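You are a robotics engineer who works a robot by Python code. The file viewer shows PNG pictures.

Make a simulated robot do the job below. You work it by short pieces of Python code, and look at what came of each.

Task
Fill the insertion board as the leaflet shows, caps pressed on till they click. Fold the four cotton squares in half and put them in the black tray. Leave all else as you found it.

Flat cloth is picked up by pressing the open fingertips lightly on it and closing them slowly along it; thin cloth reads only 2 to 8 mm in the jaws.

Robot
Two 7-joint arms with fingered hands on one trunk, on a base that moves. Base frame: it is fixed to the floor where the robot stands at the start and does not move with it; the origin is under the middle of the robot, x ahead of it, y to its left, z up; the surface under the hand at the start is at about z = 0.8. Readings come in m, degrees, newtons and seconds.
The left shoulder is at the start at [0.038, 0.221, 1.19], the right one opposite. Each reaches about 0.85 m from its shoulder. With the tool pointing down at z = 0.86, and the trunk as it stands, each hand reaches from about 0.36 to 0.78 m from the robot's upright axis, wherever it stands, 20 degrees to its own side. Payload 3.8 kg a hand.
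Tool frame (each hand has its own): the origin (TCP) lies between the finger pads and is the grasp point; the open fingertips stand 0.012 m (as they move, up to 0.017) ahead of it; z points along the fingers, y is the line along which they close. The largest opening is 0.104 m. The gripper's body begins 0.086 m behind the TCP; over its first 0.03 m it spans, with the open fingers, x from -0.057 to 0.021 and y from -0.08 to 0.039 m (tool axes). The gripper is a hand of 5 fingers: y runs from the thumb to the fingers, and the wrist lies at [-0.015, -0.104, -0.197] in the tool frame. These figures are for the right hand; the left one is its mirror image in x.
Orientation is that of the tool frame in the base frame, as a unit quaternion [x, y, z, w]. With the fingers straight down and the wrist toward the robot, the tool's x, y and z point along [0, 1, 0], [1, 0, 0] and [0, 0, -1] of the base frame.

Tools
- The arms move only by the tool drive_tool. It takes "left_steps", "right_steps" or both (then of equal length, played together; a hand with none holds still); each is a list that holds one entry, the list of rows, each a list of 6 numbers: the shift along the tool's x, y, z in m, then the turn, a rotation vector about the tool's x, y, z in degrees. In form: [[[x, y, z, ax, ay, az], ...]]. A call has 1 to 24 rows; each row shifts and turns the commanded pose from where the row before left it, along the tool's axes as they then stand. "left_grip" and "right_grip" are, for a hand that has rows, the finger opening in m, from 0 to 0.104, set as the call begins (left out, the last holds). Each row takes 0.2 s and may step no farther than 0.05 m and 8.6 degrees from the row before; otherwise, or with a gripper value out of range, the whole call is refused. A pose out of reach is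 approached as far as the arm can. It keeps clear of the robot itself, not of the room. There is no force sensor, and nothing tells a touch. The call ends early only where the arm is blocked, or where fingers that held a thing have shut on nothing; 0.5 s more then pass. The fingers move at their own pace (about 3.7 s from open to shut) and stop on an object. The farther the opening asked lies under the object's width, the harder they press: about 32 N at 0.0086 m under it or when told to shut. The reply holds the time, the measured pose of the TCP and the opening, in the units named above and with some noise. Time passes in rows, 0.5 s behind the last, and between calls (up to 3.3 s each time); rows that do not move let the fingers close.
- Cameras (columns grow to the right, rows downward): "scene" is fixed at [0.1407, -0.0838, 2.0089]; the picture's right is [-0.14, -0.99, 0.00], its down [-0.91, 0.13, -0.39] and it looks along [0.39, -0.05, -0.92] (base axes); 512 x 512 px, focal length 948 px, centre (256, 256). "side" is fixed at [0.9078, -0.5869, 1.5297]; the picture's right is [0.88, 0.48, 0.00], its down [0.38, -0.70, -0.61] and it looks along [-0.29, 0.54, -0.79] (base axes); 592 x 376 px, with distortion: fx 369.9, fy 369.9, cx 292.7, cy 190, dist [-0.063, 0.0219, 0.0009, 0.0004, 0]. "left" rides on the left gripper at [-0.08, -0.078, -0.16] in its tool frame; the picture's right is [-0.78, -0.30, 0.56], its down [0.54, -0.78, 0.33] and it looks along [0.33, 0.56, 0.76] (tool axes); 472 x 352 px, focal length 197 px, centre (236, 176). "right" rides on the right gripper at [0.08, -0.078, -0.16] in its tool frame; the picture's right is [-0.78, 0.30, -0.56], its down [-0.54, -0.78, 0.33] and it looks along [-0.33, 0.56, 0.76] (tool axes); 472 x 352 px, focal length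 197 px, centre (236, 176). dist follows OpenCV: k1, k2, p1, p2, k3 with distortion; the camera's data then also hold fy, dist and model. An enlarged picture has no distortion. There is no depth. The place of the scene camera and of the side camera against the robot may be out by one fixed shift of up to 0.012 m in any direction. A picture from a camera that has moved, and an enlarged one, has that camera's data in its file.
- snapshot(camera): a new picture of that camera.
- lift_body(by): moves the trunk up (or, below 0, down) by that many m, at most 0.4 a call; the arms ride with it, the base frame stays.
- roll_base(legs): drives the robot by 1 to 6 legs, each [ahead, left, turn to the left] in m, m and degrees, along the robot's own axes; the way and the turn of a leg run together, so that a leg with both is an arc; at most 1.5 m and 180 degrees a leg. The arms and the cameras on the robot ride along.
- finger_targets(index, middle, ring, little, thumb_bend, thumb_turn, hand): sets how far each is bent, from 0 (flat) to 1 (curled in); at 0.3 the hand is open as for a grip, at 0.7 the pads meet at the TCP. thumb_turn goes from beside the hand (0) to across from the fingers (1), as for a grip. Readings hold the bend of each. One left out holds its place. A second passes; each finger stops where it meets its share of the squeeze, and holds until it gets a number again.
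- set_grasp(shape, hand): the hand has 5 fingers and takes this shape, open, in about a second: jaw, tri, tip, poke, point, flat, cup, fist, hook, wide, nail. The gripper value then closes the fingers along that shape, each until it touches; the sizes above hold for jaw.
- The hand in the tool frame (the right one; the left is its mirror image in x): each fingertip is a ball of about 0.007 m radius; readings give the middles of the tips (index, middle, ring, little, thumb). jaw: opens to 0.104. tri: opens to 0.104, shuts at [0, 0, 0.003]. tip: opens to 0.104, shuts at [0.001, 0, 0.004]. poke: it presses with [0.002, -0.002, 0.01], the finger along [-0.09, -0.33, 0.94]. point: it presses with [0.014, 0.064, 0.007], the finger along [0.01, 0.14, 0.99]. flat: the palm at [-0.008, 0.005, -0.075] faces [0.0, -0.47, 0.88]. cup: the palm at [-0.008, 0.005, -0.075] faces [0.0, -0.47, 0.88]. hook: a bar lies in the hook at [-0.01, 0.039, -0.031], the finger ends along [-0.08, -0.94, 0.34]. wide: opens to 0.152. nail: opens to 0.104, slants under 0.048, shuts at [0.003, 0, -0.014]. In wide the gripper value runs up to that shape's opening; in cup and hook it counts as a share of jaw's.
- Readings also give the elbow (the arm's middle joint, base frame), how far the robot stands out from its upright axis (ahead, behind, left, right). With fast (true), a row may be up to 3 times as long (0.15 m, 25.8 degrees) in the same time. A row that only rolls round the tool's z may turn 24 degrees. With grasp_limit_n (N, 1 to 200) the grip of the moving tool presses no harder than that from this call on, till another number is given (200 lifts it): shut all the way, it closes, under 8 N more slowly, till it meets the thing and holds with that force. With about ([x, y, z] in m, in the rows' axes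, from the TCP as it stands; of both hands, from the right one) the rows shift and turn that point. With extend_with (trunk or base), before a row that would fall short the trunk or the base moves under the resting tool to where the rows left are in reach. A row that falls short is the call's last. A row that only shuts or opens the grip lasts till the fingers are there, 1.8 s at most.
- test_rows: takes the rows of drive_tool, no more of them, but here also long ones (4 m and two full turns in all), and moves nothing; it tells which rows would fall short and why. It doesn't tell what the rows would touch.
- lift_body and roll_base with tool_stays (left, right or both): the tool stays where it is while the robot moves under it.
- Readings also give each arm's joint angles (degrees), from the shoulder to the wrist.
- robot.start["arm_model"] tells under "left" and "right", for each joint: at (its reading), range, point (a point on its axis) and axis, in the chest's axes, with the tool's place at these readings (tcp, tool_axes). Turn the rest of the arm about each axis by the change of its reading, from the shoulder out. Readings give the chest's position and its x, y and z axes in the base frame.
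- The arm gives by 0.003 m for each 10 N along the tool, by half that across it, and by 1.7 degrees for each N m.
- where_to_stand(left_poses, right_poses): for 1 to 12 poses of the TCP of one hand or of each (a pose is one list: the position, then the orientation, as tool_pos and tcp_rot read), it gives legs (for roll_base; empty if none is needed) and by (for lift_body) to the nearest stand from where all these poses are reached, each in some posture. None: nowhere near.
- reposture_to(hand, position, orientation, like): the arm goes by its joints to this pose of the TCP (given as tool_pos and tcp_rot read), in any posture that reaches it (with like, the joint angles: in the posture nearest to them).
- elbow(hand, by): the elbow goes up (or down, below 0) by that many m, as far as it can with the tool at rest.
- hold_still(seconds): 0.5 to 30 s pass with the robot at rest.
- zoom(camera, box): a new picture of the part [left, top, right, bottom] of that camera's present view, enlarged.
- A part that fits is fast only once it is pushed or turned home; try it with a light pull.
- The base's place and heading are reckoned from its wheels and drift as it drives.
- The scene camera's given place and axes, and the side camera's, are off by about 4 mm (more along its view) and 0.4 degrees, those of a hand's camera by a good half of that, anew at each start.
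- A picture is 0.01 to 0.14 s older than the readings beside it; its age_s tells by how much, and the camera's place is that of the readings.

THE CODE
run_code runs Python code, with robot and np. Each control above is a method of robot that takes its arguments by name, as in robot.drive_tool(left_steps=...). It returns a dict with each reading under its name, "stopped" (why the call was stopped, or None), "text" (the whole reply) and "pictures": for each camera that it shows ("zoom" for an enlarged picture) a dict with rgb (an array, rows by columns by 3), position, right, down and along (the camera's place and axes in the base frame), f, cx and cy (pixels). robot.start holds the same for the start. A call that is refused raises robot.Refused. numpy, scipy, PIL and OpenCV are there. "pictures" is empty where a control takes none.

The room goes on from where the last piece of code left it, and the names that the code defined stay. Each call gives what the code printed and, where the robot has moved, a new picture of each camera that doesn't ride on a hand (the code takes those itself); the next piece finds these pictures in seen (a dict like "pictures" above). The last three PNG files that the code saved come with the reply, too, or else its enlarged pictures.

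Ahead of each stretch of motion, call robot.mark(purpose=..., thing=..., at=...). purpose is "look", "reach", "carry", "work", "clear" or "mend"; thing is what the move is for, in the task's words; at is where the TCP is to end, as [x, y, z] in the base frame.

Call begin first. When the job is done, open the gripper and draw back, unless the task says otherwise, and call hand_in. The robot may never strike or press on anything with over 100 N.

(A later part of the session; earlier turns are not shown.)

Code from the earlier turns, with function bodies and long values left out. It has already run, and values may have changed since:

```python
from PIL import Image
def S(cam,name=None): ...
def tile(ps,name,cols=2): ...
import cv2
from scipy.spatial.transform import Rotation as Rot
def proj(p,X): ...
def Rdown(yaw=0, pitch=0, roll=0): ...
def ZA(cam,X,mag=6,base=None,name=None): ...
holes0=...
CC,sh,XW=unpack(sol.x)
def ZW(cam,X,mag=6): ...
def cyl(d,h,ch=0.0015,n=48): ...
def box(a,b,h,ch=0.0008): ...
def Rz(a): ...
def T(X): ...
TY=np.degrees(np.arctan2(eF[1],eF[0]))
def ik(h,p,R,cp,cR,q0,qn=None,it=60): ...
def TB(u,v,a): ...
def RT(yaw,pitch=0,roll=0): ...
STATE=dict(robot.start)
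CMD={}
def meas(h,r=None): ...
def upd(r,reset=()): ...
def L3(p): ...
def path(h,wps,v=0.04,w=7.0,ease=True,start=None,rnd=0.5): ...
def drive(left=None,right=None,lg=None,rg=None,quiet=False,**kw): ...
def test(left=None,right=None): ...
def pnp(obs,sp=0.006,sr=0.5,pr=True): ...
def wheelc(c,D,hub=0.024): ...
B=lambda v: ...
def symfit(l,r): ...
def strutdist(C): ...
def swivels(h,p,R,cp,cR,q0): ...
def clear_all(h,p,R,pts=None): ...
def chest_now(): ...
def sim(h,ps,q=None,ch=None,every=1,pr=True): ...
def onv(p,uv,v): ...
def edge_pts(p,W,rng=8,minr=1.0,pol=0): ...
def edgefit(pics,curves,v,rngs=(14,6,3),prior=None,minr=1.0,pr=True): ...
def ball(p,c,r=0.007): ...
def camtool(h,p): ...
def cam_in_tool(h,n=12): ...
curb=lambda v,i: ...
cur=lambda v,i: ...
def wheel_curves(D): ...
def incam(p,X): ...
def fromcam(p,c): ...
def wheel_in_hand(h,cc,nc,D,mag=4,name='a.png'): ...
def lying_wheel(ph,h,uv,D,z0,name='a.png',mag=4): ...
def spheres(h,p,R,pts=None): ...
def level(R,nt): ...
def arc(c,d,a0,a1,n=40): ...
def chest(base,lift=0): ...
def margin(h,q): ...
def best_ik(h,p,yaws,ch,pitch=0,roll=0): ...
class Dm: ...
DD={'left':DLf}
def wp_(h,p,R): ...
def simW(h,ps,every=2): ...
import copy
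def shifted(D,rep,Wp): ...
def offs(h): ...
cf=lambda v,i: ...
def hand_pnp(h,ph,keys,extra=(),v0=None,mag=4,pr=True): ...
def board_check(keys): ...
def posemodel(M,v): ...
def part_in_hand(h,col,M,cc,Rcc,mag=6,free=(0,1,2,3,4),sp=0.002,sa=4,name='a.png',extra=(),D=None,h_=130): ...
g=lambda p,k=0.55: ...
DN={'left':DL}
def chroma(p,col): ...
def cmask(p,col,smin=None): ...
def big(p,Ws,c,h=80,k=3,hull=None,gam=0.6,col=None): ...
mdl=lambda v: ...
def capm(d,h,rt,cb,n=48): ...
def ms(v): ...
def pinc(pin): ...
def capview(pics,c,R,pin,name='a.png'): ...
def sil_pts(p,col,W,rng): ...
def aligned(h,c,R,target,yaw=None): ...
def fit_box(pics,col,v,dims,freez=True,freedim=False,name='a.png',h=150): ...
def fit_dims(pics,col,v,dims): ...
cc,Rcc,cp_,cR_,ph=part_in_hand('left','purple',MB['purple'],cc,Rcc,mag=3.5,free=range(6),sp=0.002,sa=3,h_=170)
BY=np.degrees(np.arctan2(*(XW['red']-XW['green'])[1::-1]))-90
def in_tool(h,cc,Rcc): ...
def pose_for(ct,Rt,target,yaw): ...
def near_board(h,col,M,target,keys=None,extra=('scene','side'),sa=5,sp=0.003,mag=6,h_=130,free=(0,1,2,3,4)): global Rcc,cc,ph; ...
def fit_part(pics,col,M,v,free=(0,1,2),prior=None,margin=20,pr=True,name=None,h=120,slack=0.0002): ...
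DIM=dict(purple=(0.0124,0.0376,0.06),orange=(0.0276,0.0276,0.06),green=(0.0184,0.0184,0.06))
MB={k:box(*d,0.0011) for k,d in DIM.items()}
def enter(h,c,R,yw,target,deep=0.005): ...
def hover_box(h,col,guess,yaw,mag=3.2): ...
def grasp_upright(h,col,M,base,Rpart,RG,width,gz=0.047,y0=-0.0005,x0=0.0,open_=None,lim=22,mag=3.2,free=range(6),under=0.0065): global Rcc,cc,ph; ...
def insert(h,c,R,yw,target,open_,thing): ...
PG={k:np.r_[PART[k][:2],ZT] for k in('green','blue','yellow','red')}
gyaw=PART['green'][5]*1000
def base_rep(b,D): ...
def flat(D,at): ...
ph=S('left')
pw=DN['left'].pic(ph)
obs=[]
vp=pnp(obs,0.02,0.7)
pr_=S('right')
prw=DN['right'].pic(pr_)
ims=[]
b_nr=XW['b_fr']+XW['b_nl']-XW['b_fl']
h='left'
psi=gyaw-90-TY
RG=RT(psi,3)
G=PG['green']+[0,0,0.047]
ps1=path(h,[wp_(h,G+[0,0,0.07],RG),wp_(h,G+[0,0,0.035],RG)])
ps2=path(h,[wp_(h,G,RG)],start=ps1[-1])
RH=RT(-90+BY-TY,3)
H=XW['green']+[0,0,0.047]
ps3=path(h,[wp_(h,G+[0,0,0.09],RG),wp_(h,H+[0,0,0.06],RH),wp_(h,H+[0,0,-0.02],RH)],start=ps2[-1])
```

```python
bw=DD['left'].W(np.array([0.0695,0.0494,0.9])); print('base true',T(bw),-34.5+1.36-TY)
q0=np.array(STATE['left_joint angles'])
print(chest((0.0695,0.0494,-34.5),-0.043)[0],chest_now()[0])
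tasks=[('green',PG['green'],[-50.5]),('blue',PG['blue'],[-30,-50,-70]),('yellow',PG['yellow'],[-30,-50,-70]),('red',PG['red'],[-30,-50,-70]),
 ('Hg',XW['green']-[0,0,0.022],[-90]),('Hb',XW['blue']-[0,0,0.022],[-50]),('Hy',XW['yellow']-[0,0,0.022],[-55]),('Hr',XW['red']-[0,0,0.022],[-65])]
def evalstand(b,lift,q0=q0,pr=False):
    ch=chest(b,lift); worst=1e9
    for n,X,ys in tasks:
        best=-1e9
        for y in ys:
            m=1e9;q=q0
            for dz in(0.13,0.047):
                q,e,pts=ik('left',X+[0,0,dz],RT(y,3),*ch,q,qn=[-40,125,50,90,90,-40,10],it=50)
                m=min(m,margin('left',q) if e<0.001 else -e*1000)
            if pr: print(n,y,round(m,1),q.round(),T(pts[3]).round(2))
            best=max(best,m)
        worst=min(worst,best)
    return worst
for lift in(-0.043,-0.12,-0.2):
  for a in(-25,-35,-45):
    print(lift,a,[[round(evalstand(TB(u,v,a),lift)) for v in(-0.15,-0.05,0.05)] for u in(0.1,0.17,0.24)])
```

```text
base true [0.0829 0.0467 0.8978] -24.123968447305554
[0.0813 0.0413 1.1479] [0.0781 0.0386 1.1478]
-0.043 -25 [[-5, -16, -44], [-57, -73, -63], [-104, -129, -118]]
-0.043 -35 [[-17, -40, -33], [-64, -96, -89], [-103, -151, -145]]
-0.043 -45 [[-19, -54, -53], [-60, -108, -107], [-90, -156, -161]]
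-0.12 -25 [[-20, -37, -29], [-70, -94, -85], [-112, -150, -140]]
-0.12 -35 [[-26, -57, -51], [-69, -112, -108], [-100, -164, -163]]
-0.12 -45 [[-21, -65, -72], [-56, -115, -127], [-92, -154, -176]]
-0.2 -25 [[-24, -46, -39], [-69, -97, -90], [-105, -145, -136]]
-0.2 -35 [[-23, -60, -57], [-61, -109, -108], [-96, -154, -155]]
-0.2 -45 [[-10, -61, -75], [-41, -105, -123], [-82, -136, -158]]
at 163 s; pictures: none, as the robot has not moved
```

```python
for b,l in[((0.083,0.047,-24.1),-0.043),((0.083,0.047,-24.1),-0.12),((0.083,0.047,-24.1),-0.2),((0.12,0.047,-24.1),-0.12)]:
    print(b,l); evalstand(TB(*b),l,pr=True)
print('normal branch')
def evaln(b,lift):
    ch=chest(b,lift)
    for n,X,ys in tasks:
        for y in ys:
            q=np.array([90,50,-90,90,80,-50,40.])
            for dz in(0.13,0.047):
                q,e,pts=ik('left',X+[0,0,dz],RT(y,3),*ch,q,qn=[70,50,-80,90,60,-50,40],it=50)
            print(n,y,round(e,3),q.round(),T(pts[3]).round(2))
evaln(TB(0.083,0.047,-24.1),-0.043)
```

```text
(0.083, 0.047, -24.1) -0.043
green -50.5 -32.8 [-64. 145.  42.  72. 121. -19.  -5.] [0.51 0.26 1.2 ]
blue -30 -59.8 [-64. 145.  49.  82.  69. -29.  62.] [0.51 0.26 1.2 ]
blue -50 -56.9 [-64. 145.  47.  78. 101. -19.  16.] [0.51 0.26 1.2 ]
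blue -70 -67.2 [-64. 145.  45.  73. 145. -22. -42.] [0.51 0.26 1.2 ]
yellow -30 -32.1 [-64. 145.  51.  92.  59. -36.  74.] [0.51 0.26 1.2 ]
yellow -50 -23.6 [-64. 145.  48.  87.  81. -22.  37.] [0.51 0.26 1.2 ]
yellow -70 -29.5 [-64. 145.  47.  81. 130. -20. -25.] [0.51 0.26 1.2 ]
red -30 -7.7 [-64. 145.  41.  73.  88. -23.  42.] [0.51 0.26 1.19]
red -50 -12.3 [-64. 145.  38.  67. 140. -20. -23.] [0.51 0.27 1.19]
red -70 -31.8 [-64. 145.  38.  63. 162. -31. -59.] [0.51 0.27 1.19]
Hg -90 2.3 [-64. 128.  53. 114. 103. -25. -17.] [0.49 0.34 1.19]
Hb -50 3.5 [-62. 111.  50. 134.  43. -42.  60.] [0.45 0.42 1.16]
Hy -55 4.2 [-51.  91.  39. 136.  57. -39.  28.] [0.37 0.48 1.13]
Hr -65 7.8 [-57.  74.  49. 133.  83. -43. -15.] [0.3  0.51 1.1 ]
(0.083, 0.047, -24.1) -0.12
green -50.5 6.8 [-59. 139.  60.  74. 107. -36.   2.] [0.53 0.28 1.11]
blue -30 -4.8 [-64. 145.  69.  78.  73. -47.  48.] [0.54 0.24 1.1 ]
blue -50 2.0 [-64. 145.  68.  71.  97. -39.  11.] [0.54 0.25 1.1 ]
blue -70 -11.3 [-64. 145.  66.  65. 125. -41. -30.] [0.54 0.25 1.1 ]
yellow -30 2.0 [-52. 145.  57.  95.  70. -46.  66.] [0.53 0.25 1.14]
yellow -50 4.6 [-51. 142.  53.  91.  88. -33.  32.] [0.52 0.27 1.14]
yellow -70 5.5 [-60. 139.  65.  84. 111. -37. -12.] [0.53 0.28 1.11]
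red -30 10.5 [-50. 136.  49.  83.  86. -36.  40.] [0.52 0.3  1.14]
red -50 8.0 [-58. 133.  59.  76. 108. -36.  -3.] [0.52 0.31 1.11]
red -70 2.0 [-64. 136.  66.  64. 130. -46. -42.] [0.53 0.29 1.09]
Hg -90 18.6 [-47. 121.  57. 123. 105. -36. -12.] [0.49 0.37 1.12]
Hb -50 -3.8 [-39. 104.  50. 142.  62. -51.  50.] [0.44 0.43 1.1 ]
Hy -55 -13.2 [-46.  83.  59. 142.  76. -54.  18.] [0.37 0.48 1.04]
Hr -65 2.9 [-48.  65.  64. 141.  92. -60. -14.] [0.29 0.5  1.  ]
(0.083, 0.047, -24.1) -0.2
green -50.5 10.0 [-42. 135.  61.  82. 106. -45.   6.] [0.54 0.29 1.06]
blue -30 2.0 [-40. 145.  59.  84.  87. -49.  47.] [0.54 0.24 1.08]
blue -50 2.8 [-43. 142.  61.  79. 104. -44.  13.] [0.55 0.26 1.07]
blue -70 2.0 [-52. 142.  73.  70. 119. -51. -22.] [0.56 0.25 1.03]
yellow -30 3.2 [-33. 142.  56. 101.  81. -52.  61.] [0.53 0.27 1.1 ]
yellow -50 8.1 [-35. 138.  58.  98.  95. -43.  30.] [0.53 0.28 1.09]
yellow -70 9.9 [-44. 135.  67.  91. 112. -46.  -6.] [0.54 0.29 1.05]
red -30 13.7 [-34. 131.  53.  90.  90. -47.  37.] [0.52 0.32 1.08]
red -50 16.3 [-41. 128.  60.  84. 107. -46.   1.] [0.53 0.32 1.05]
red -70 14.2 [-50. 129.  72.  73. 122. -55. -32.] [0.54 0.31 1.03]
Hg -90 16.9 [-33. 117.  65. 127. 113. -48.  -8.] [0.5  0.38 1.05]
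Hb -50 -16.7 [-27. 102.  66. 142.  85. -64.  42.] [0.46 0.43 1.02]
Hy -55 -24.4 [-35.  83.  77. 142.  96. -69.  16.] [0.39 0.47 0.96]
Hr -65 -5.8 [-34.  65.  79. 142. 106. -75. -10.] [0.32 0.49 0.91]
(0.12, 0.047, -24.1) -0.12
green -50.5 10.7 [-54. 136.  55.  85. 100. -33.  13.] [0.56 0.29 1.13]
blue -30 2.0 [-57. 145.  61.  86.  73. -46.  57.] [0.57 0.25 1.12]
blue -50 2.8 [-54. 144.  55.  82.  97. -33.  21.] [0.57 0.26 1.13]
blue -70 2.9 [-63. 143.  67.  73. 118. -40. -21.] [0.57 0.26 1.1 ]
yellow -30 2.7 [-51. 143.  57. 103.  65. -50.  73.] [0.56 0.26 1.15]
yellow -50 7.1 [-49. 140.  54. 100.  80. -35.  43.] [0.56 0.28 1.15]
yellow -70 10.0 [-56. 137.  61.  93. 105. -34.  -2.] [0.56 0.29 1.12]
red -30 14.4 [-48. 132.  50.  93.  77. -39.  49.] [0.55 0.32 1.14]
red -50 13.9 [-52. 129.  54.  88. 101. -34.   7.] [0.55 0.33 1.12]
red -70 2.7 [-63. 129.  68.  77. 120. -44. -32.] [0.56 0.32 1.09]
Hg -90 14.1 [-44. 121.  54. 130.  99. -34.  -2.] [0.52 0.37 1.13]
Hb -50 -31.5 [-46. 107.  59. 142.  65. -54.  51.] [0.49 0.42 1.1 ]
Hy -55 -43.1 [-55.  84.  68. 142.  81. -54.  17.] [0.41 0.48 1.05]
Hr -65 -25.6 [-56.  64.  71. 142.  97. -58. -17.] [0.31 0.5  1.01]
normal branch
green -50.5 0.0 [ 79.  35. -72.  59.  77. -47.  -6.] [0.5  0.26 1.06]
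blue -30 0.0 [ 83.  28. -80.  62.  54. -51.  36.] [0.51 0.22 1.07]
blue -50 0.0 [ 81.  28. -74.  55.  73. -47.  -0.] [0.51 0.22 1.07]
blue -70 0.0 [ 79.  21. -62.  39.  87. -55. -40.] [0.5  0.19 1.06]
yellow -30 0.0 [ 79.  35. -80.  83.  45. -58.  50.] [0.5  0.26 1.06]
yellow -50 0.0 [ 80.  38. -79.  80.  62. -48.  20.] [0.5  0.27 1.07]
yellow -70 0.0 [ 76.  35. -70.  71.  82. -51. -17.] [0.5  0.26 1.05]
red -30 0.0 [ 80.  43. -78.  70.  59. -48.  28.] [0.5  0.3  1.07]
red -50 0.0 [ 77.  41. -70.  62.  79. -48. -10.] [0.5  0.29 1.06]
red -70 0.0 [ 76.  33. -58.  46.  91. -59. -46.] [0.5  0.25 1.05]
Hg -90 0.0 [ 71.  57. -75. 114.  83. -49. -15.] [0.47 0.37 1.06]
Hb -50 0.0 [ 69.  73. -79. 134.  44. -52.  46.] [0.42 0.43 1.09]
Hy -55 0.0 [ 69.  90. -81. 136.  57. -39.  28.] [0.37 0.48 1.13]
Hr -65 0.0 [ 72. 102. -85. 133.  88. -31. -14.] [0.32 0.5  1.16]
at 163 s; pictures: none, as the robot has not moved
```

```python
tasks=[('green',PG['green'],[-50.5]),('blue',PG['blue'],[-50]),('yellow',PG['yellow'],[-55]),('red',PG['red'],[-40]),
 ('Hg',XW['green']-[0,0,0.022],[-90]),('Hb',XW['blue']-[0,0,0.022],[-50,-70]),('Hy',XW['yellow']-[0,0,0.022],[-55,-75]),('Hr',XW['red']-[0,0,0.022],[-65,-80])]
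res=[]
for lift in(-0.09,-0.12,-0.16):
  for a in(-10,-24):
    for u in(0.04,0.083,0.12):
      for v in(-0.15,-0.05,0.047):
        res.append((round(evalstand(TB(u,v,a),lift),1),lift,a,u,v))
res.sort(reverse=True); print(res[:25]); print([r for r in res if r[2]==-24 and r[3]==0.083 and r[4]==0.047])
```

```text
[(np.float64(15.3), -0.16, -24, 0.04, -0.15), (np.float64(10.9), -0.16, -24, 0.04, -0.05), (np.float64(8.6), -0.12, -24, 0.083, -0.15), (np.float64(6.9), -0.16, -10, 0.083, -0.15), (np.float64(6.9), -0.16, -24, 0.083, -0.15), (np.float64(5.7), -0.16, -10, 0.12, -0.15), (np.float64(5.3), -0.12, -10, 0.12, -0.15), (np.float64(5.0), -0.09, -24, 0.083, -0.15), (np.float64(4.9), -0.12, -24, 0.04, -0.15), (np.float64(4.3), -0.12, -24, 0.083, -0.05), (np.float64(3.6), -0.09, -24, 0.12, -0.15), (np.float64(3.0), -0.12, -24, 0.04, -0.05), (np.float64(2.7), -0.09, -24, 0.083, -0.05), (np.float64(2.0), -0.09, -10, 0.12, -0.15), (np.float64(2.0), -0.09, -24, 0.04, -0.05), (np.float64(2.0), -0.09, -24, 0.04, -0.15), (np.float64(2.0), -0.12, -10, 0.083, -0.15), (np.float64(2.0), -0.12, -24, 0.083, 0.047), (np.float64(2.0), -0.16, -24, 0.083, 0.047), (np.float64(2.0), -0.16, -24, 0.083, -0.05), (np.float64(-1.7), -0.12, -24, 0.12, -0.15), (np.float64(-2.3), -0.09, -24, 0.12, 0.047), (np.float64(-5.8), -0.09, -10, 0.083, -0.15), (np.float64(-7.0), -0.16, -10, 0.04, -0.15), (np.float64(-7.6), -0.16, -24, 0.12, -0.15)]
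[(np.float64(2.0), -0.12, -24, 0.083, 0.047), (np.float64(2.0), -0.16, -24, 0.083, 0.047), (np.float64(-19.5), -0.09, -24, 0.083, 0.047)]
at 163 s; pictures: none, as the robot has not moved
```

```python
G=PG['green']+[0,0,0.047]
robot.mark(purpose='reach',thing='green square peg',at=L3(DD['left'].rep(G)))
r=upd(robot.lift_body(by=-0.10,tool_stays='left'),reset=('left','right')); print(r['text'][:1500])
STATE.pop('pictures',None)
ps1=path(h,[wp_(h,G+[0,0,0.07],RG),wp_(h,G+[0,0,0.04],RG)])
ps2=path(h,[wp_(h,G,RG)],start=ps1[-1])
ps3=path(h,[wp_(h,G+[0,0,0.09],RG),wp_(h,H+[0,0,0.06],RH),wp_(h,H+[0,0,-0.02],RH)],start=ps2[-1])
simW(h,ps1+ps2+ps3)
test(left=(ps1+ps2+ps3)[:24])
```

```text
time: 164.9
left_tool_pos: [0.6283, -0.241, 0.923]
left_tcp_rot: [0.966, 0.258, 0.005, 0.014]
left_opening: 0.0426
left_shape: tri
left_bend: [0.53, 0.53, 0.95, 0.96, 0.54, 1.0]
left_fingertips: [[-0.0087, 0.029, 0.0051], [0.0091, 0.0298, 0.0035], [0.0251, -0.0065, -0.0562], [0.036, -0.0073, -0.0623], [-0.0003, -0.0296, 0.0032]]
left_joint angles: [-44.7, 140.2, 68.8, 97.4, 89.7, -52.0, 35.2]
left_elbow: [0.543, 0.1882, 1.1329]
right_tool_pos: [0.3269, -0.3745, 0.9775]
right_tcp_rot: [0.865, 0.502, -0.002, -0.002]
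right_opening: 0.0708
right_shape: tri
right_bend: [0.43, 0.43, 0.95, 0.96, 0.42, 0.99]
right_fingertips: [[0.0094, 0.0418, 0.0041], [-0.0085, 0.042, 0.0037], [-0.0253, -0.0065, -0.0549], [-0.036, -0.0087, -0.0624], [0.0, -0.0441, 0.0027]]
right_joint angles: [7.8, 116.4, 35.9, 134.3, 96.1, -65.8, 56.3]
right_elbow: [-0.0879, -0.424, 1.1671]
trunk travel left (down, up): [-0.121, 0.336]
robot x, y, heading: [0.0694, 0.0494, -34.5]
stands out: [0.69, 0.36, 0.46, 0.55]
chest position: [0.1123, 0.0151, 1.0381]
chest axes: [[0.7879, -0.5436, -0.2894], [0.5679, 0.8231, 0.0001], [0.2381, -0.1644, 0.9572]]
0 [ 0.703 -0.127  0.92 ] e 0.000 leaf 0.153(10) strut 0.189(10) wall 0.440 low 0.141 [-46. 139.  69.  95.  91. -51.  31.] elb [0.52 0.27 1.13]
2 [ 0.761 -0.089  0.918] e 0.000 leaf 0.101(10) strut 0.126(10) wall 0.382 low 0.140 [-49. 136.  70.  86.  97. -50.  17.] elb [0.53 0.29 1.11]
4 [ 0.813 -0.056  0.902] e 0.000 leaf 0.049(10) strut 0.064(10) wall 0.330 low 0.125 [-54. 135.  72.  76. 102. -49.   3.] elb [0.53 0.29 1.09]
6 [ 0.813 -0.056  0.846] e 0.000 leaf 0.021(10) strut 0.041(10) wall 0.330 low 0.069 [-58. 135.  69.  77.  99. -43.   5.] elb [0.53 0.29 1.07]
8 [ 0.811 -0.056  0.905] e 0.000 leaf 0.051(10) strut 0.066(10) wall 0.332 low 0.128 [-53. 135.  72.  76. 102. -50.   3.] elb [0.53 0.29 1.09]
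10 [ 0.753 -0.057  0.936] e 0.000 leaf 0.117(10) strut 0.131(10) wall 0.390 low 0.159 [-49. 129.  74.  88. 104. -53.   1.] elb [0.52 0.32 1.1 ]
12 [ 0.679 -0.058  0.936] e 0.000 leaf 0.182(10) strut 0.196(10) wall 0.465 low 0.158 [-48. 123.  75. 102. 106. -54.  -3.] elb [0.5  0.35 1.1 ]
14 [ 0.606 -0.06   0.936] e 0.000 leaf 0.248(10) strut 0.263(10) wall 0.539 low 0.158 [-47. 119.  77. 113. 110. -55.  -6.] elb [0.49 0.37 1.09]
16 [ 0.545 -0.061  0.909] e 0.000 leaf 0.291(10) strut 0.306(10) wall 0.596 low 0.131 [-48. 116.  77. 123. 110. -52.  -9.] elb [0.49 0.38 1.08]
18 [ 0.543 -0.061  0.856] e 0.000 leaf 0.272(10) strut 0.287(10) wall 0.597 low 0.078 [-53. 116.  73. 125. 103. -46.  -9.] elb [0.49 0.38 1.07]
every row is in reach
left fingertips at the last pose, as now bent (base frame): [[0.49, -0.166, 0.853], [0.507, -0.17, 0.854], [0.53, -0.134, 0.912], [0.541, -0.134, 0.918], [0.509, -0.109, 0.852]]
at 165 s; pictures: scene, side
```

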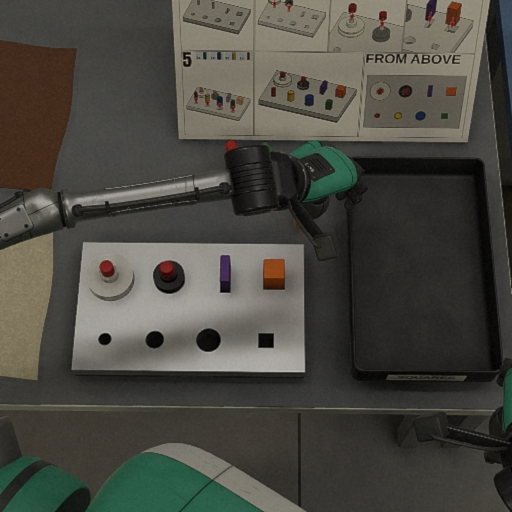

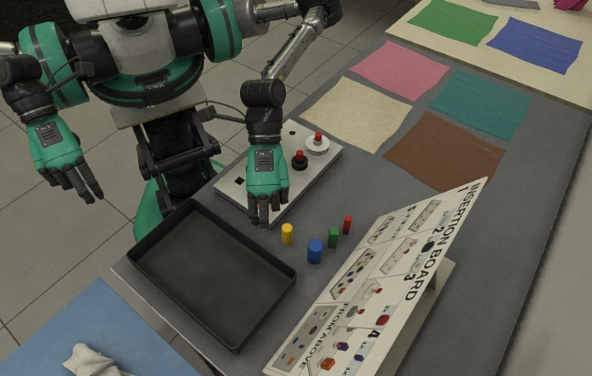

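```python
robot.mark(purpose='reach',thing='green square peg',at=L3(DD['left'].rep(G)))
drive(left=ps1,lg=0.036)
vb,zc=hover_box('left','green',DD['left'].rep(PG['green']),gyaw-1.36,mag=3.6)
Image.fromarray(cv2.resize(g(S('left'),0.7),None,fx=2,fy=2)).save('b.png')
```

```text
left pos [ 0.7692 -0.1823  0.8883] T [ 0.7883 -0.0595  0.8883] yaw -60.9 z [ 0.026 -0.043 -0.999] cmd-meas mm [-0.4 -0.3  0.4] deg [-0.2  0.   0.1] open 0.0345 q [-53.9, 135.2, 69.3, 76.5, 102.4, -47.0, 3.5]
t 166.6 base [0.0695, 0.0494, -34.5] chest [0.1124, 0.0151, 1.0381] [0.2382, -0.1644, 0.9572] [-0.121, 0.336]
fit [(147, 0.36)] slack mm [-0.  0.] scale 1.000
[ 0.7692 -0.1826  0.7975 29.3637] vs guess mm [ 0.4 -0.  -4.2] grip point in tool [-0.0002 -0.0019  0.0437] hand yaw -60.929136193742096
at 167 s; pictures: scene, side, a.png, b.png
```

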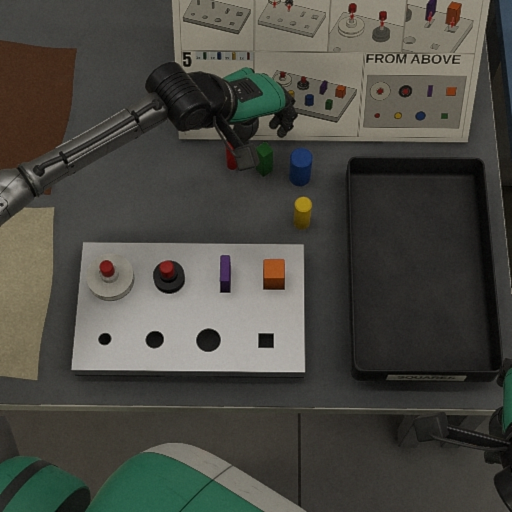

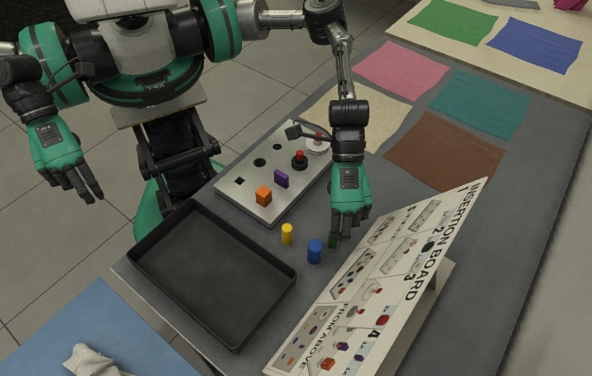

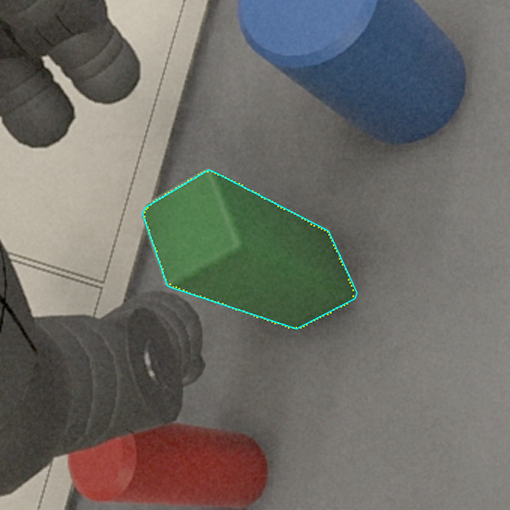

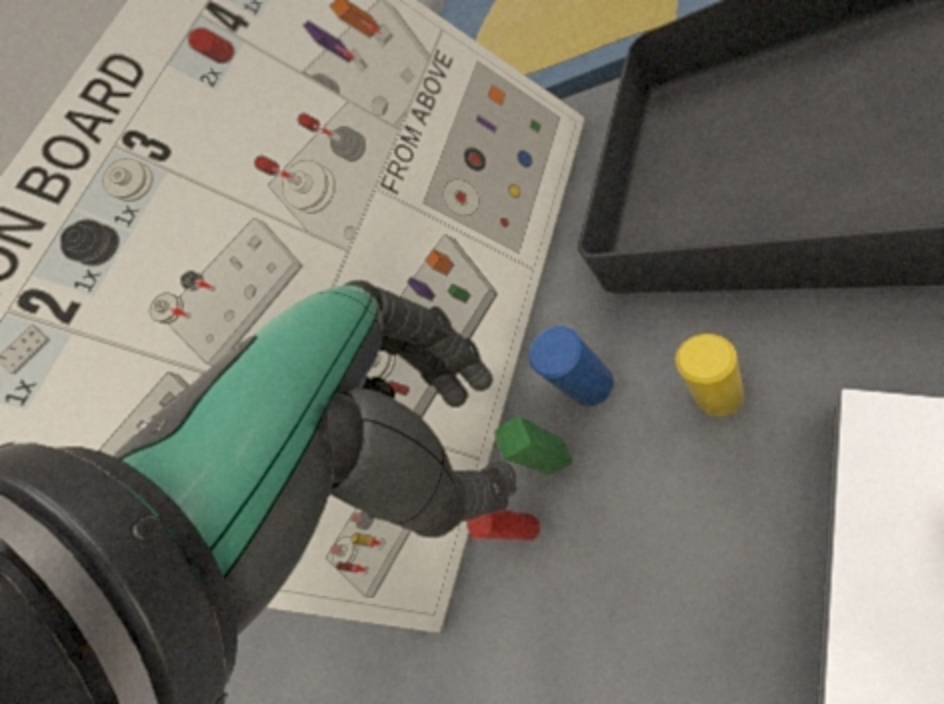

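```python
MC={'blue':cyl(0.0304,0.06),'yellow':cyl(0.0226,0.06),'red':cyl(0.0155,0.06)}
ph=S('left'); PR={}
for col in('blue','yellow'):
    gs=DD['left'].rep(PG[col]); z=ZA('left',gs+[0,0,0.035],3.6,ph)
    for d in ({'blue':(0.030,0.0304),'yellow':(0.022,0.0226)}[col]):
        v=fit_part([z],col,cyl(d,0.06),np.r_[gs,0,0,0],free=(0,1,2),name=col+'.png',h=150); print(col,d,v[:3],((v[:3]-gs)*1000).round(1))
    PR[col]=v[:3]
for zf in(0.7985,0.8):
    v=fit_box([zc],'green',np.r_[vb[:2],zf,vb[3]],DIM['green'],freez=False); print(v)
v=fit_box([zc],'green',vb,(0.018,0.018,0.06)); print(v)
```

```text
fit [(178, 0.42)] slack mm [-0.  0.] scale 1.000
blue 0.03 [ 0.7454 -0.2291  0.8036] [-2.2  1.9  1.9]
fit [(177, 0.3)] slack mm [-0.  0.] scale 1.000
blue 0.0304 [ 0.7463 -0.2299  0.8016] [-1.3  1.  -0.1]
fit [(172, 0.32)] slack mm [-0.  0.] scale 1.000
yellow 0.022 [ 0.6746 -0.2174  0.8062] [-1.4  2.7  4.5]
fit [(172, 0.3)] slack mm [-0.  0.] scale 1.000
yellow 0.0226 [ 0.675  -0.2189  0.8021] [-1.   1.2  0.4]
fit [(146, 0.32)] slack mm [-0.  0.] scale 1.000
[ 0.7687 -0.1824  0.7985 29.6153]
fit [(146, 0.56)] slack mm [0. 0.] scale 1.000
[ 0.7679 -0.1822  0.8    30.8704]
fit [(146, 0.33)] slack mm [-0.  0.] scale 1.000
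[ 0.7675 -0.182   0.8006 29.2838]
at 167 s; pictures: blue.png, yellow.png, a.png
```

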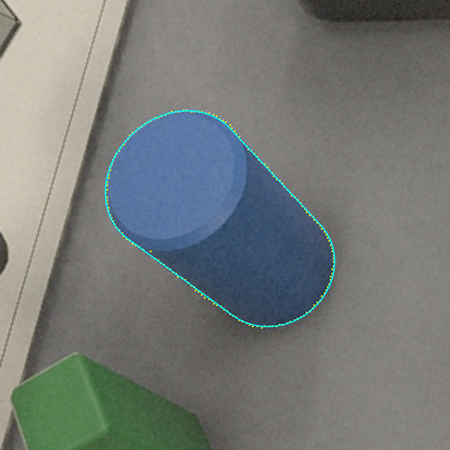

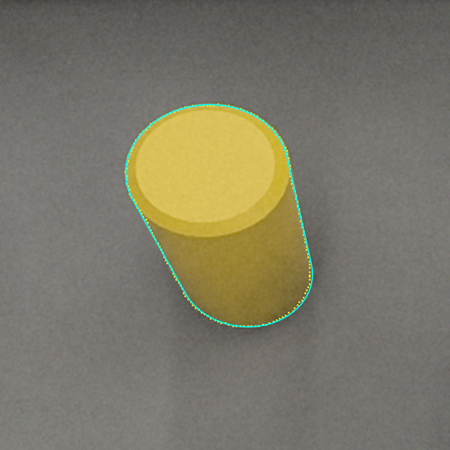

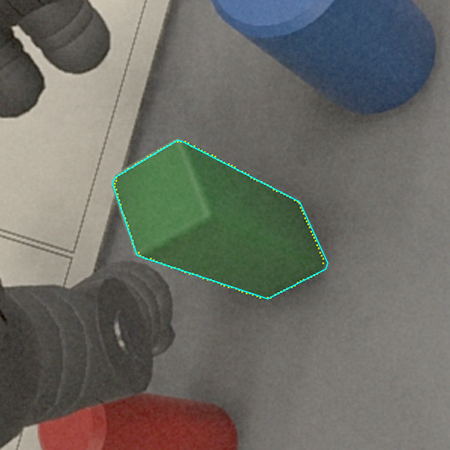

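```python
DIM['green']=(0.0181,0.0181,0.06); MB['green']=box(*DIM['green'],0.001)
base=np.array([0.7677,-0.1821,0.8005]); gy=29.3
RG=Rdown(gy-90,3)
robot.mark(purpose='reach',thing='green square peg',at=L3(base+[0,0,0.047]))
c,R=grasp_upright('left','green',MB['green'],base,Rz(gy),RG,0.0181,under=0.0058,mag=3.6)
print(in_tool('left',cc,Rcc))
```

```text
left pos [ 0.7676 -0.1825  0.8506] T [ 0.7867 -0.06    0.8506] yaw -60.8 z [ 0.025 -0.041 -0.999] cmd-meas mm [-0.1 -0.2  0.8] deg [-0.3 -0.   0.1] open 0.0165 q [-55.3, 135.4, 65.2, 77.8, 102.0, -41.5, 4.5]
t 169.1 base [0.0695, 0.0494, -34.5] chest [0.1124, 0.0152, 1.0384] [0.238, -0.1642, 0.9573] [-0.121, 0.336]
[[-0.0078, 0.0133, 0.003], [0.0094, 0.0153, 0.0029], [0.0253, -0.0071, -0.0611], [0.0363, -0.0073, -0.065], [0.0003, -0.0145, 0.0022]]
fit [(143, 0.19)] slack mm [-0. -0.] scale 1.000
part [ 0.7689 -0.1837  0.8007] axis [-0.028  0.02   0.999] yaw 28.9 shift mm [ 1.1 -1.6  0.2]
(array([ 0.0005, -0.0008,  0.0499]), array([[ 1.    ,  0.0051, -0.0132],
       [ 0.0058, -0.9996,  0.0168],
       [-0.0128, -0.0165, -0.9997]]))
at 169 s; pictures: scene, side, a.png
```

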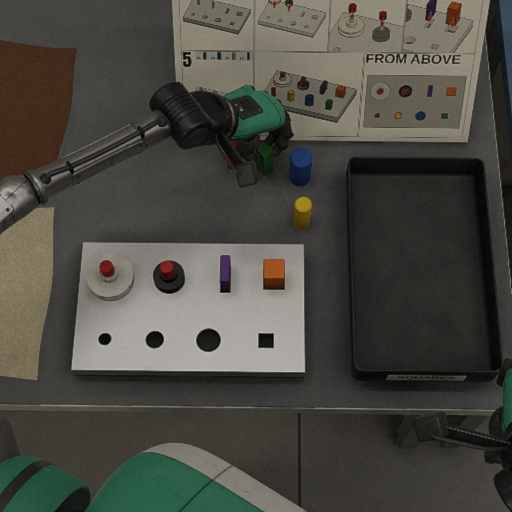

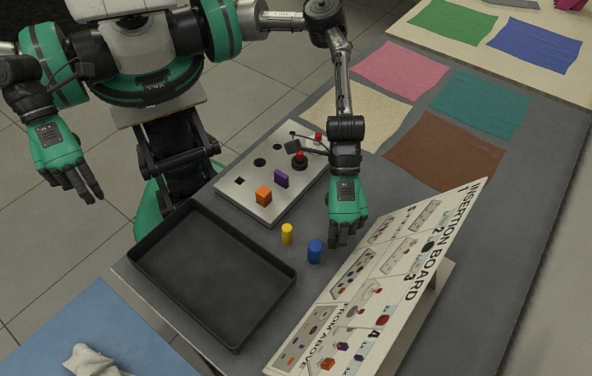

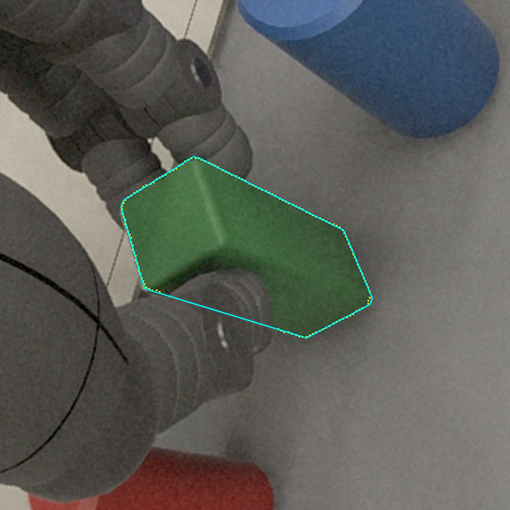

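```python
def carry_peg(h,col,hole,yaw,thing,hov=0.010,zc=0.0):
    ct,Rt=in_tool(h,cc,Rcc); tg=XW[hole]
    pH,RH=pose_for(ct,Rt,tg+[0,0,hov],yaw)
    p0,R0=CMD[h]; pr_,Rr=wp_(h,pH,RH)
    ps=path(h,[(p0+[0,0,0.02],R0),(np.r_[p0[:2],0.938+zc],R0),(np.r_[pr_[:2],0.940+zc],Rr),(pr_,Rr)])
    return ps
ps=carry_peg('left','green','green',BY,'green')
simW('left',ps); print(len(ps)); 
for p,R in ps: print(T(DD['left'].W(p)).round(3),end=' ')
t=test(left=ps)
```

```text
0 [ 0.811 -0.056  0.872] e 0.000 leaf 0.035(10) strut 0.052(10) wall 0.332 low 0.094 [-53. 135.  66.  77. 103. -44.   4.] elb [0.53 0.29 1.09]
2 [ 0.787 -0.056  0.935] e 0.000 leaf 0.087(10) strut 0.101(10) wall 0.356 low 0.157 [-47. 134.  69.  80. 106. -51.   2.] elb [0.52 0.3  1.11]
4 [ 0.711 -0.058  0.937] e 0.000 leaf 0.154(10) strut 0.168(10) wall 0.432 low 0.158 [-45. 127.  70.  96. 108. -53.  -1.] elb [0.51 0.33 1.11]
6 [ 0.635 -0.059  0.937] e 0.000 leaf 0.222(10) strut 0.236(10) wall 0.509 low 0.158 [-43. 122.  72. 108. 111. -54.  -5.] elb [0.5  0.35 1.11]
8 [ 0.559 -0.06   0.937] e 0.000 leaf 0.290(10) strut 0.305(10) wall 0.584 low 0.157 [-42. 119.  74. 119. 114. -56.  -8.] elb [0.49 0.37 1.1 ]
10 [ 0.544 -0.061  0.889] e 0.000 leaf 0.282(10) strut 0.298(10) wall 0.595 low 0.109 [-46. 118.  71. 123. 109. -50.  -8.] elb [0.49 0.37 1.09]
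11
[ 0.811 -0.056  0.872] [ 0.811 -0.056  0.91 ] [ 0.787 -0.056  0.935] [ 0.749 -0.057  0.936] [ 0.711 -0.058  0.937] [ 0.673 -0.058  0.937] [ 0.635 -0.059  0.937] [ 0.597 -0.06   0.937] [ 0.559 -0.06   0.937] [ 0.544 -0.061  0.906] [ 0.544 -0.061  0.889] every row is in reach
left fingertips at the last pose, as now bent (base frame): [[0.494, -0.151, 0.887], [0.51, -0.155, 0.887], [0.531, -0.136, 0.95], [0.541, -0.137, 0.955], [0.506, -0.125, 0.887]]
at 169 s; pictures: scene, side
```

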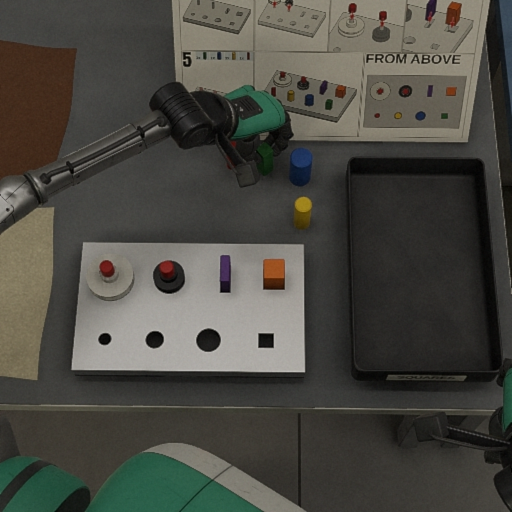

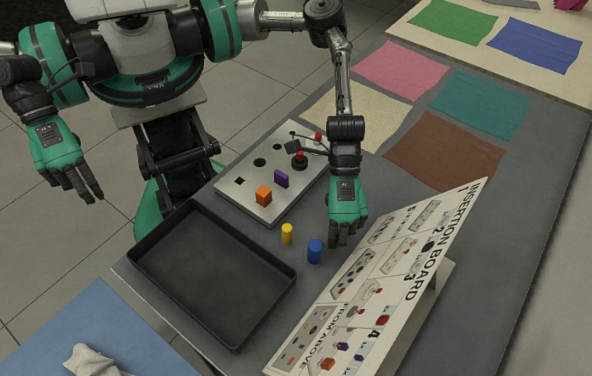

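```python
robot.mark(purpose='carry',thing='green square peg',at=L3(ps[-1][0]-[0,0,0.032]))
drive(left=ps)
ph=S('left'); Image.fromarray(cv2.resize(g(ph,0.8),None,fx=2,fy=2)).save('b.png')
print(holes0.keys())
o,vp=hand_pnp('left',ph,['red','yellow','blue','green'],v0=DN['left'].v(ph))
```

```text
left pos [ 0.5036 -0.1394  0.8897] T [ 0.5192 -0.0588  0.8897] yaw -100.1 z [-0.015 -0.015 -1.   ] cmd-meas mm [-0.2  0.2  1.1] deg [0.  0.  0.2] open 0.0162 q [-44.4, 118.1, 69.5, 123.3, 110.0, -49.5, -9.0]
t 171.7 base [0.0695, 0.0494, -34.5] chest [0.1125, 0.0148, 1.0372] [0.2395, -0.1652, 0.9568] [-0.121, 0.336]
dict_keys(['red', 'yellow', 'blue', 'green', 'purple', 'orange'])
blue [-0.6 -1.1  0. ] 0.992 
green [ 37.3 -43.6   0. ] 21.272 REJECTED
pnp [21.4 -4.7  0.5] [-0.01 -0.04  0.  ] res [-0.  0.]
at 172 s; pictures: scene, side, b.png
```

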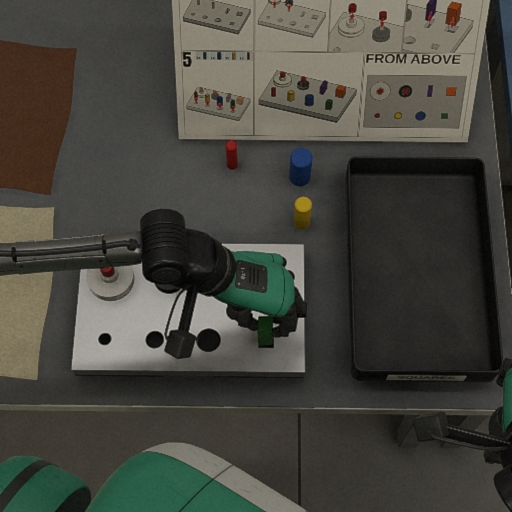

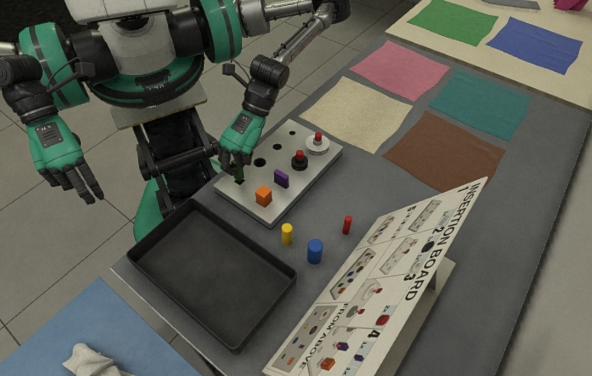

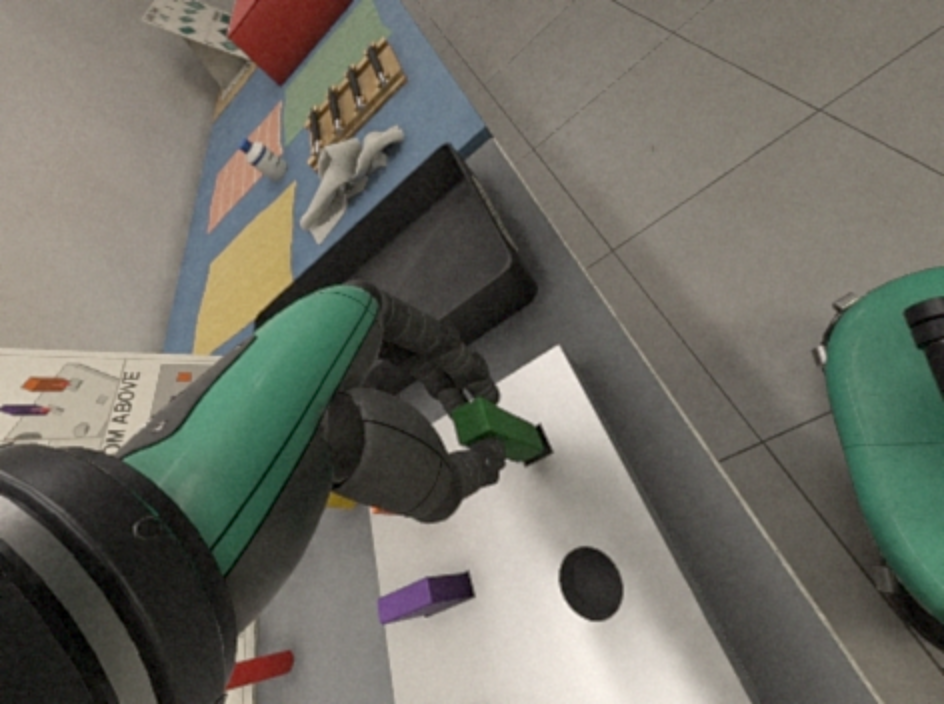

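```python
pw=DN['left'].pic(ph)
RB=Rz(BY); gc=[XW['green']+RB@np.array([a,b,0])*0.0102 for a,b in((-1,-1),(-1,1),(1,-1))]
z1=ZA('left',XW['green']+[0,0,0.01],6,pw); z2=ZA('left',b_nr,6,pw)
ims=[]
for z,Xs in((z1,gc),(z2,[b_nr])):
    zw=DN['left'].pic(z); im=cv2.resize(g(z,0.7),None,fx=2,fy=2,interpolation=cv2.INTER_CUBIC)
    for X in Xs:
        u,v=proj(zw,X)[0]; cv2.circle(im,(int(u*2),int(v*2)),3,(255,0,0),1); print(u*2,v*2)
    ims.append(im)
Image.fromarray(ims[0]).save('a.png'); Image.fromarray(ims[1]).save('b.png')
```

```text
563.8773717113894 233.14936809146687
644.8168082510633 418.5153827774657
398.90247061237676 325.3521971002208
472.2590289585129 352.01674596605693
at 172 s; pictures: a.png, b.png
```

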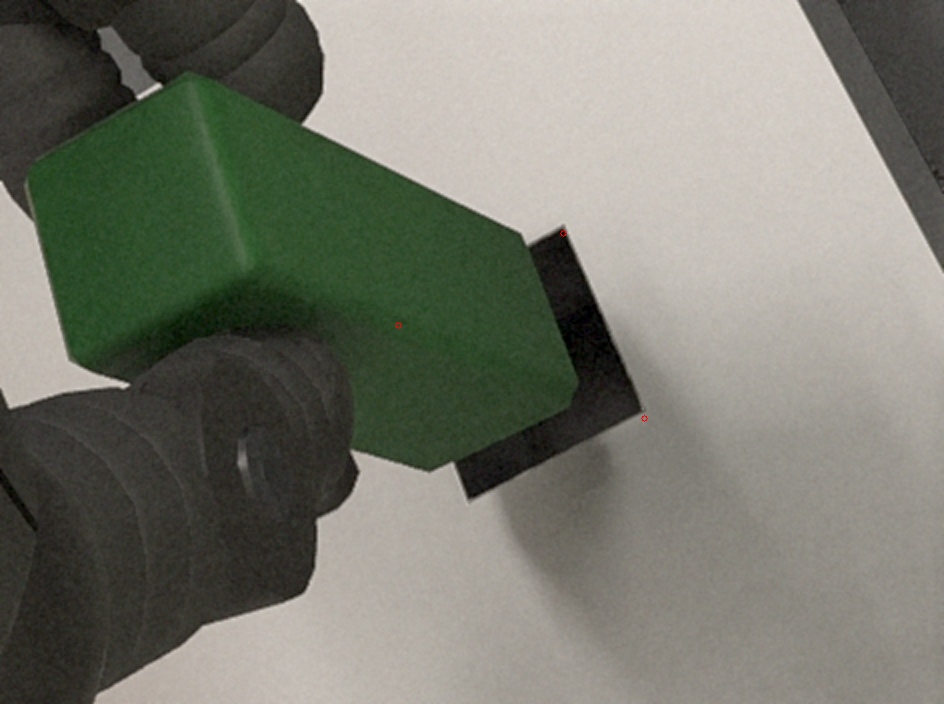

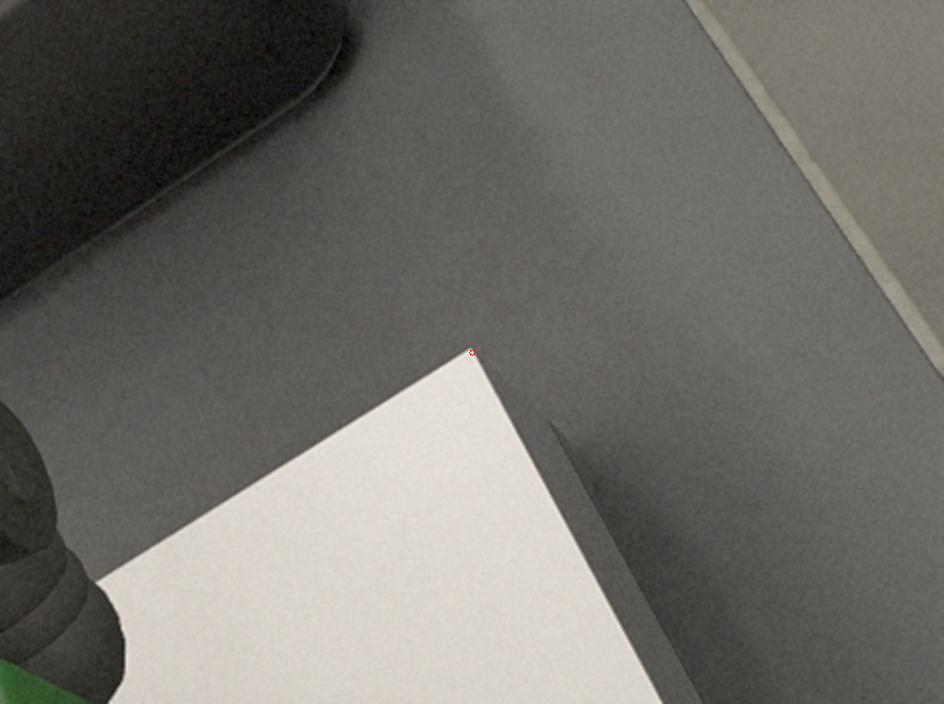

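```python
def near2(h,col,M,target,extra_obs=(),keys=('red','yellow','blue'),free=range(6),mag=3.6,extra=('scene','side')):
    global cc,Rcc,ph
    ph=S(h); o,vp=hand_pnp(h,ph,keys,extra=extra_obs,v0=DN[h].v(ph),pr=True); DN[h]=Dm(ph,vp)
    cc,Rcc,c,R,ph=part_in_hand(h,col,M,cc,Rcc,extra=extra,D=DN[h],sp=0.003,sa=5,mag=mag,h_=150,free=free)
    yw=(np.degrees(np.arctan2(R[1,0],R[0,0]))-BY+45)%90-45
    print('base off target mm',((c-target)*1000).round(2),'tilt deg',np.degrees(R[:2,2]).round(1),'yaw off %.1f'%yw)
    return c,R,yw
gc=[XW['green']+RB@np.array([a,b,0])*0.0102 for a,b in((-1,-1),(-1,1),(1,1))]
eo=[(z1,X,np.array(uv)/2,0.5) for X,uv in zip(gc,[(564.5,226),(643.5,411),(470.5,501)])]+[(z2,b_nr,np.array([472,347.5])/2,1.5)]
c,R,yw=near2('left','green',MB['green'],XW['green'],eo)
```

```text
blue [-0.6 -1.1  0. ] 0.992 
pnp [21.3 -7.  -0.8] [ 0.05 -0.03  1.46] res [-0.3  0.1 -0.6  0.4  1.  -0.6 -0.   0.2 -0.3  0. ]
fit [(131, 0.63), (156, 0.52), (70, 0.39)] slack mm [ 0.11 -0.05  0.1  -0.12  0.12 -0.09] scale 1.010
part [ 0.5271 -0.1443  0.839 ] axis [-0.004  0.013  1.   ] yaw -12.3 shift mm [-0.3  0.1 -0.1]
base off target mm [-0.19  0.8  10.34] tilt deg [-0.2  0.8] yaw off -3.4
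at 172 s; pictures: a.png
```

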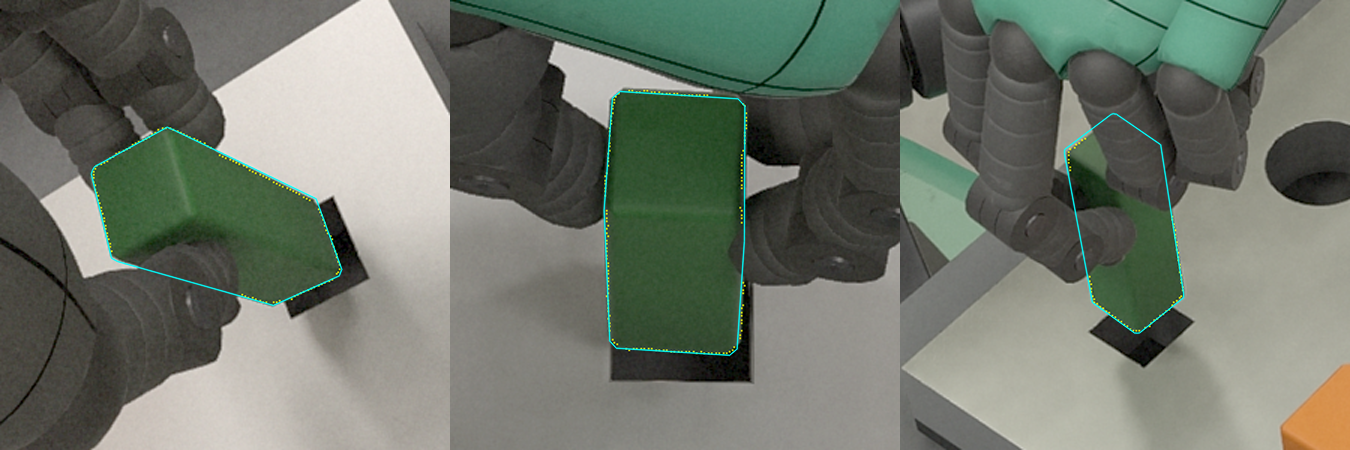

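```python
robot.mark(purpose='carry',thing='green square peg',at=L3(CMD['left'][0]-[0,0,0.033]))
ok=insert('left',c,R,yw,XW['green'],0.038,'green square peg'); print(ok)
ph=S('left'); tile([g(ZA('left',DN['left'].rep(XW['green']+[0,0,0.015]),4,ph),0.7),g(ZW('scene',XW['green']+[0,0,0.015]),0.7),g(ZW('side',XW['green']+[0,0,0.015]),0.7)],'a.png',3)
```

```text
left pos [ 0.5043 -0.1406  0.8743] T [ 0.5201 -0.0598  0.8743] yaw -96.5 z [-0.02  -0.001 -1.   ] cmd-meas mm [-0.5 -0.1  1.2] deg [-0.1 -0.1  0. ] open 0.0168 q [-46.6, 118.4, 69.0, 124.3, 104.5, -48.2, -2.8]
t 173.0 base [0.0695, 0.0494, -34.5] chest [0.1122, 0.0153, 1.039] [0.2374, -0.1637, 0.9575] [-0.121, 0.336]
left pos [ 0.5042 -0.1406  0.8569] T [ 0.52   -0.0598  0.8569] yaw -96.5 z [-0.018 -0.003 -1.   ] cmd-meas mm [-0.4 -0.1 -0.4] deg [0.1 0.  0. ] open 0.0168 q [-47.9, 118.5, 67.2, 124.6, 102.4, -45.9, -2.7]
t 174.3 base [0.0694, 0.0494, -34.5] chest [0.1117, 0.0154, 1.0391] [0.2368, -0.1636, 0.9577] [-0.121, 0.336]
give mm -1.5476317516410765
0.0372
True
at 176 s; pictures: scene, side, a.png
```

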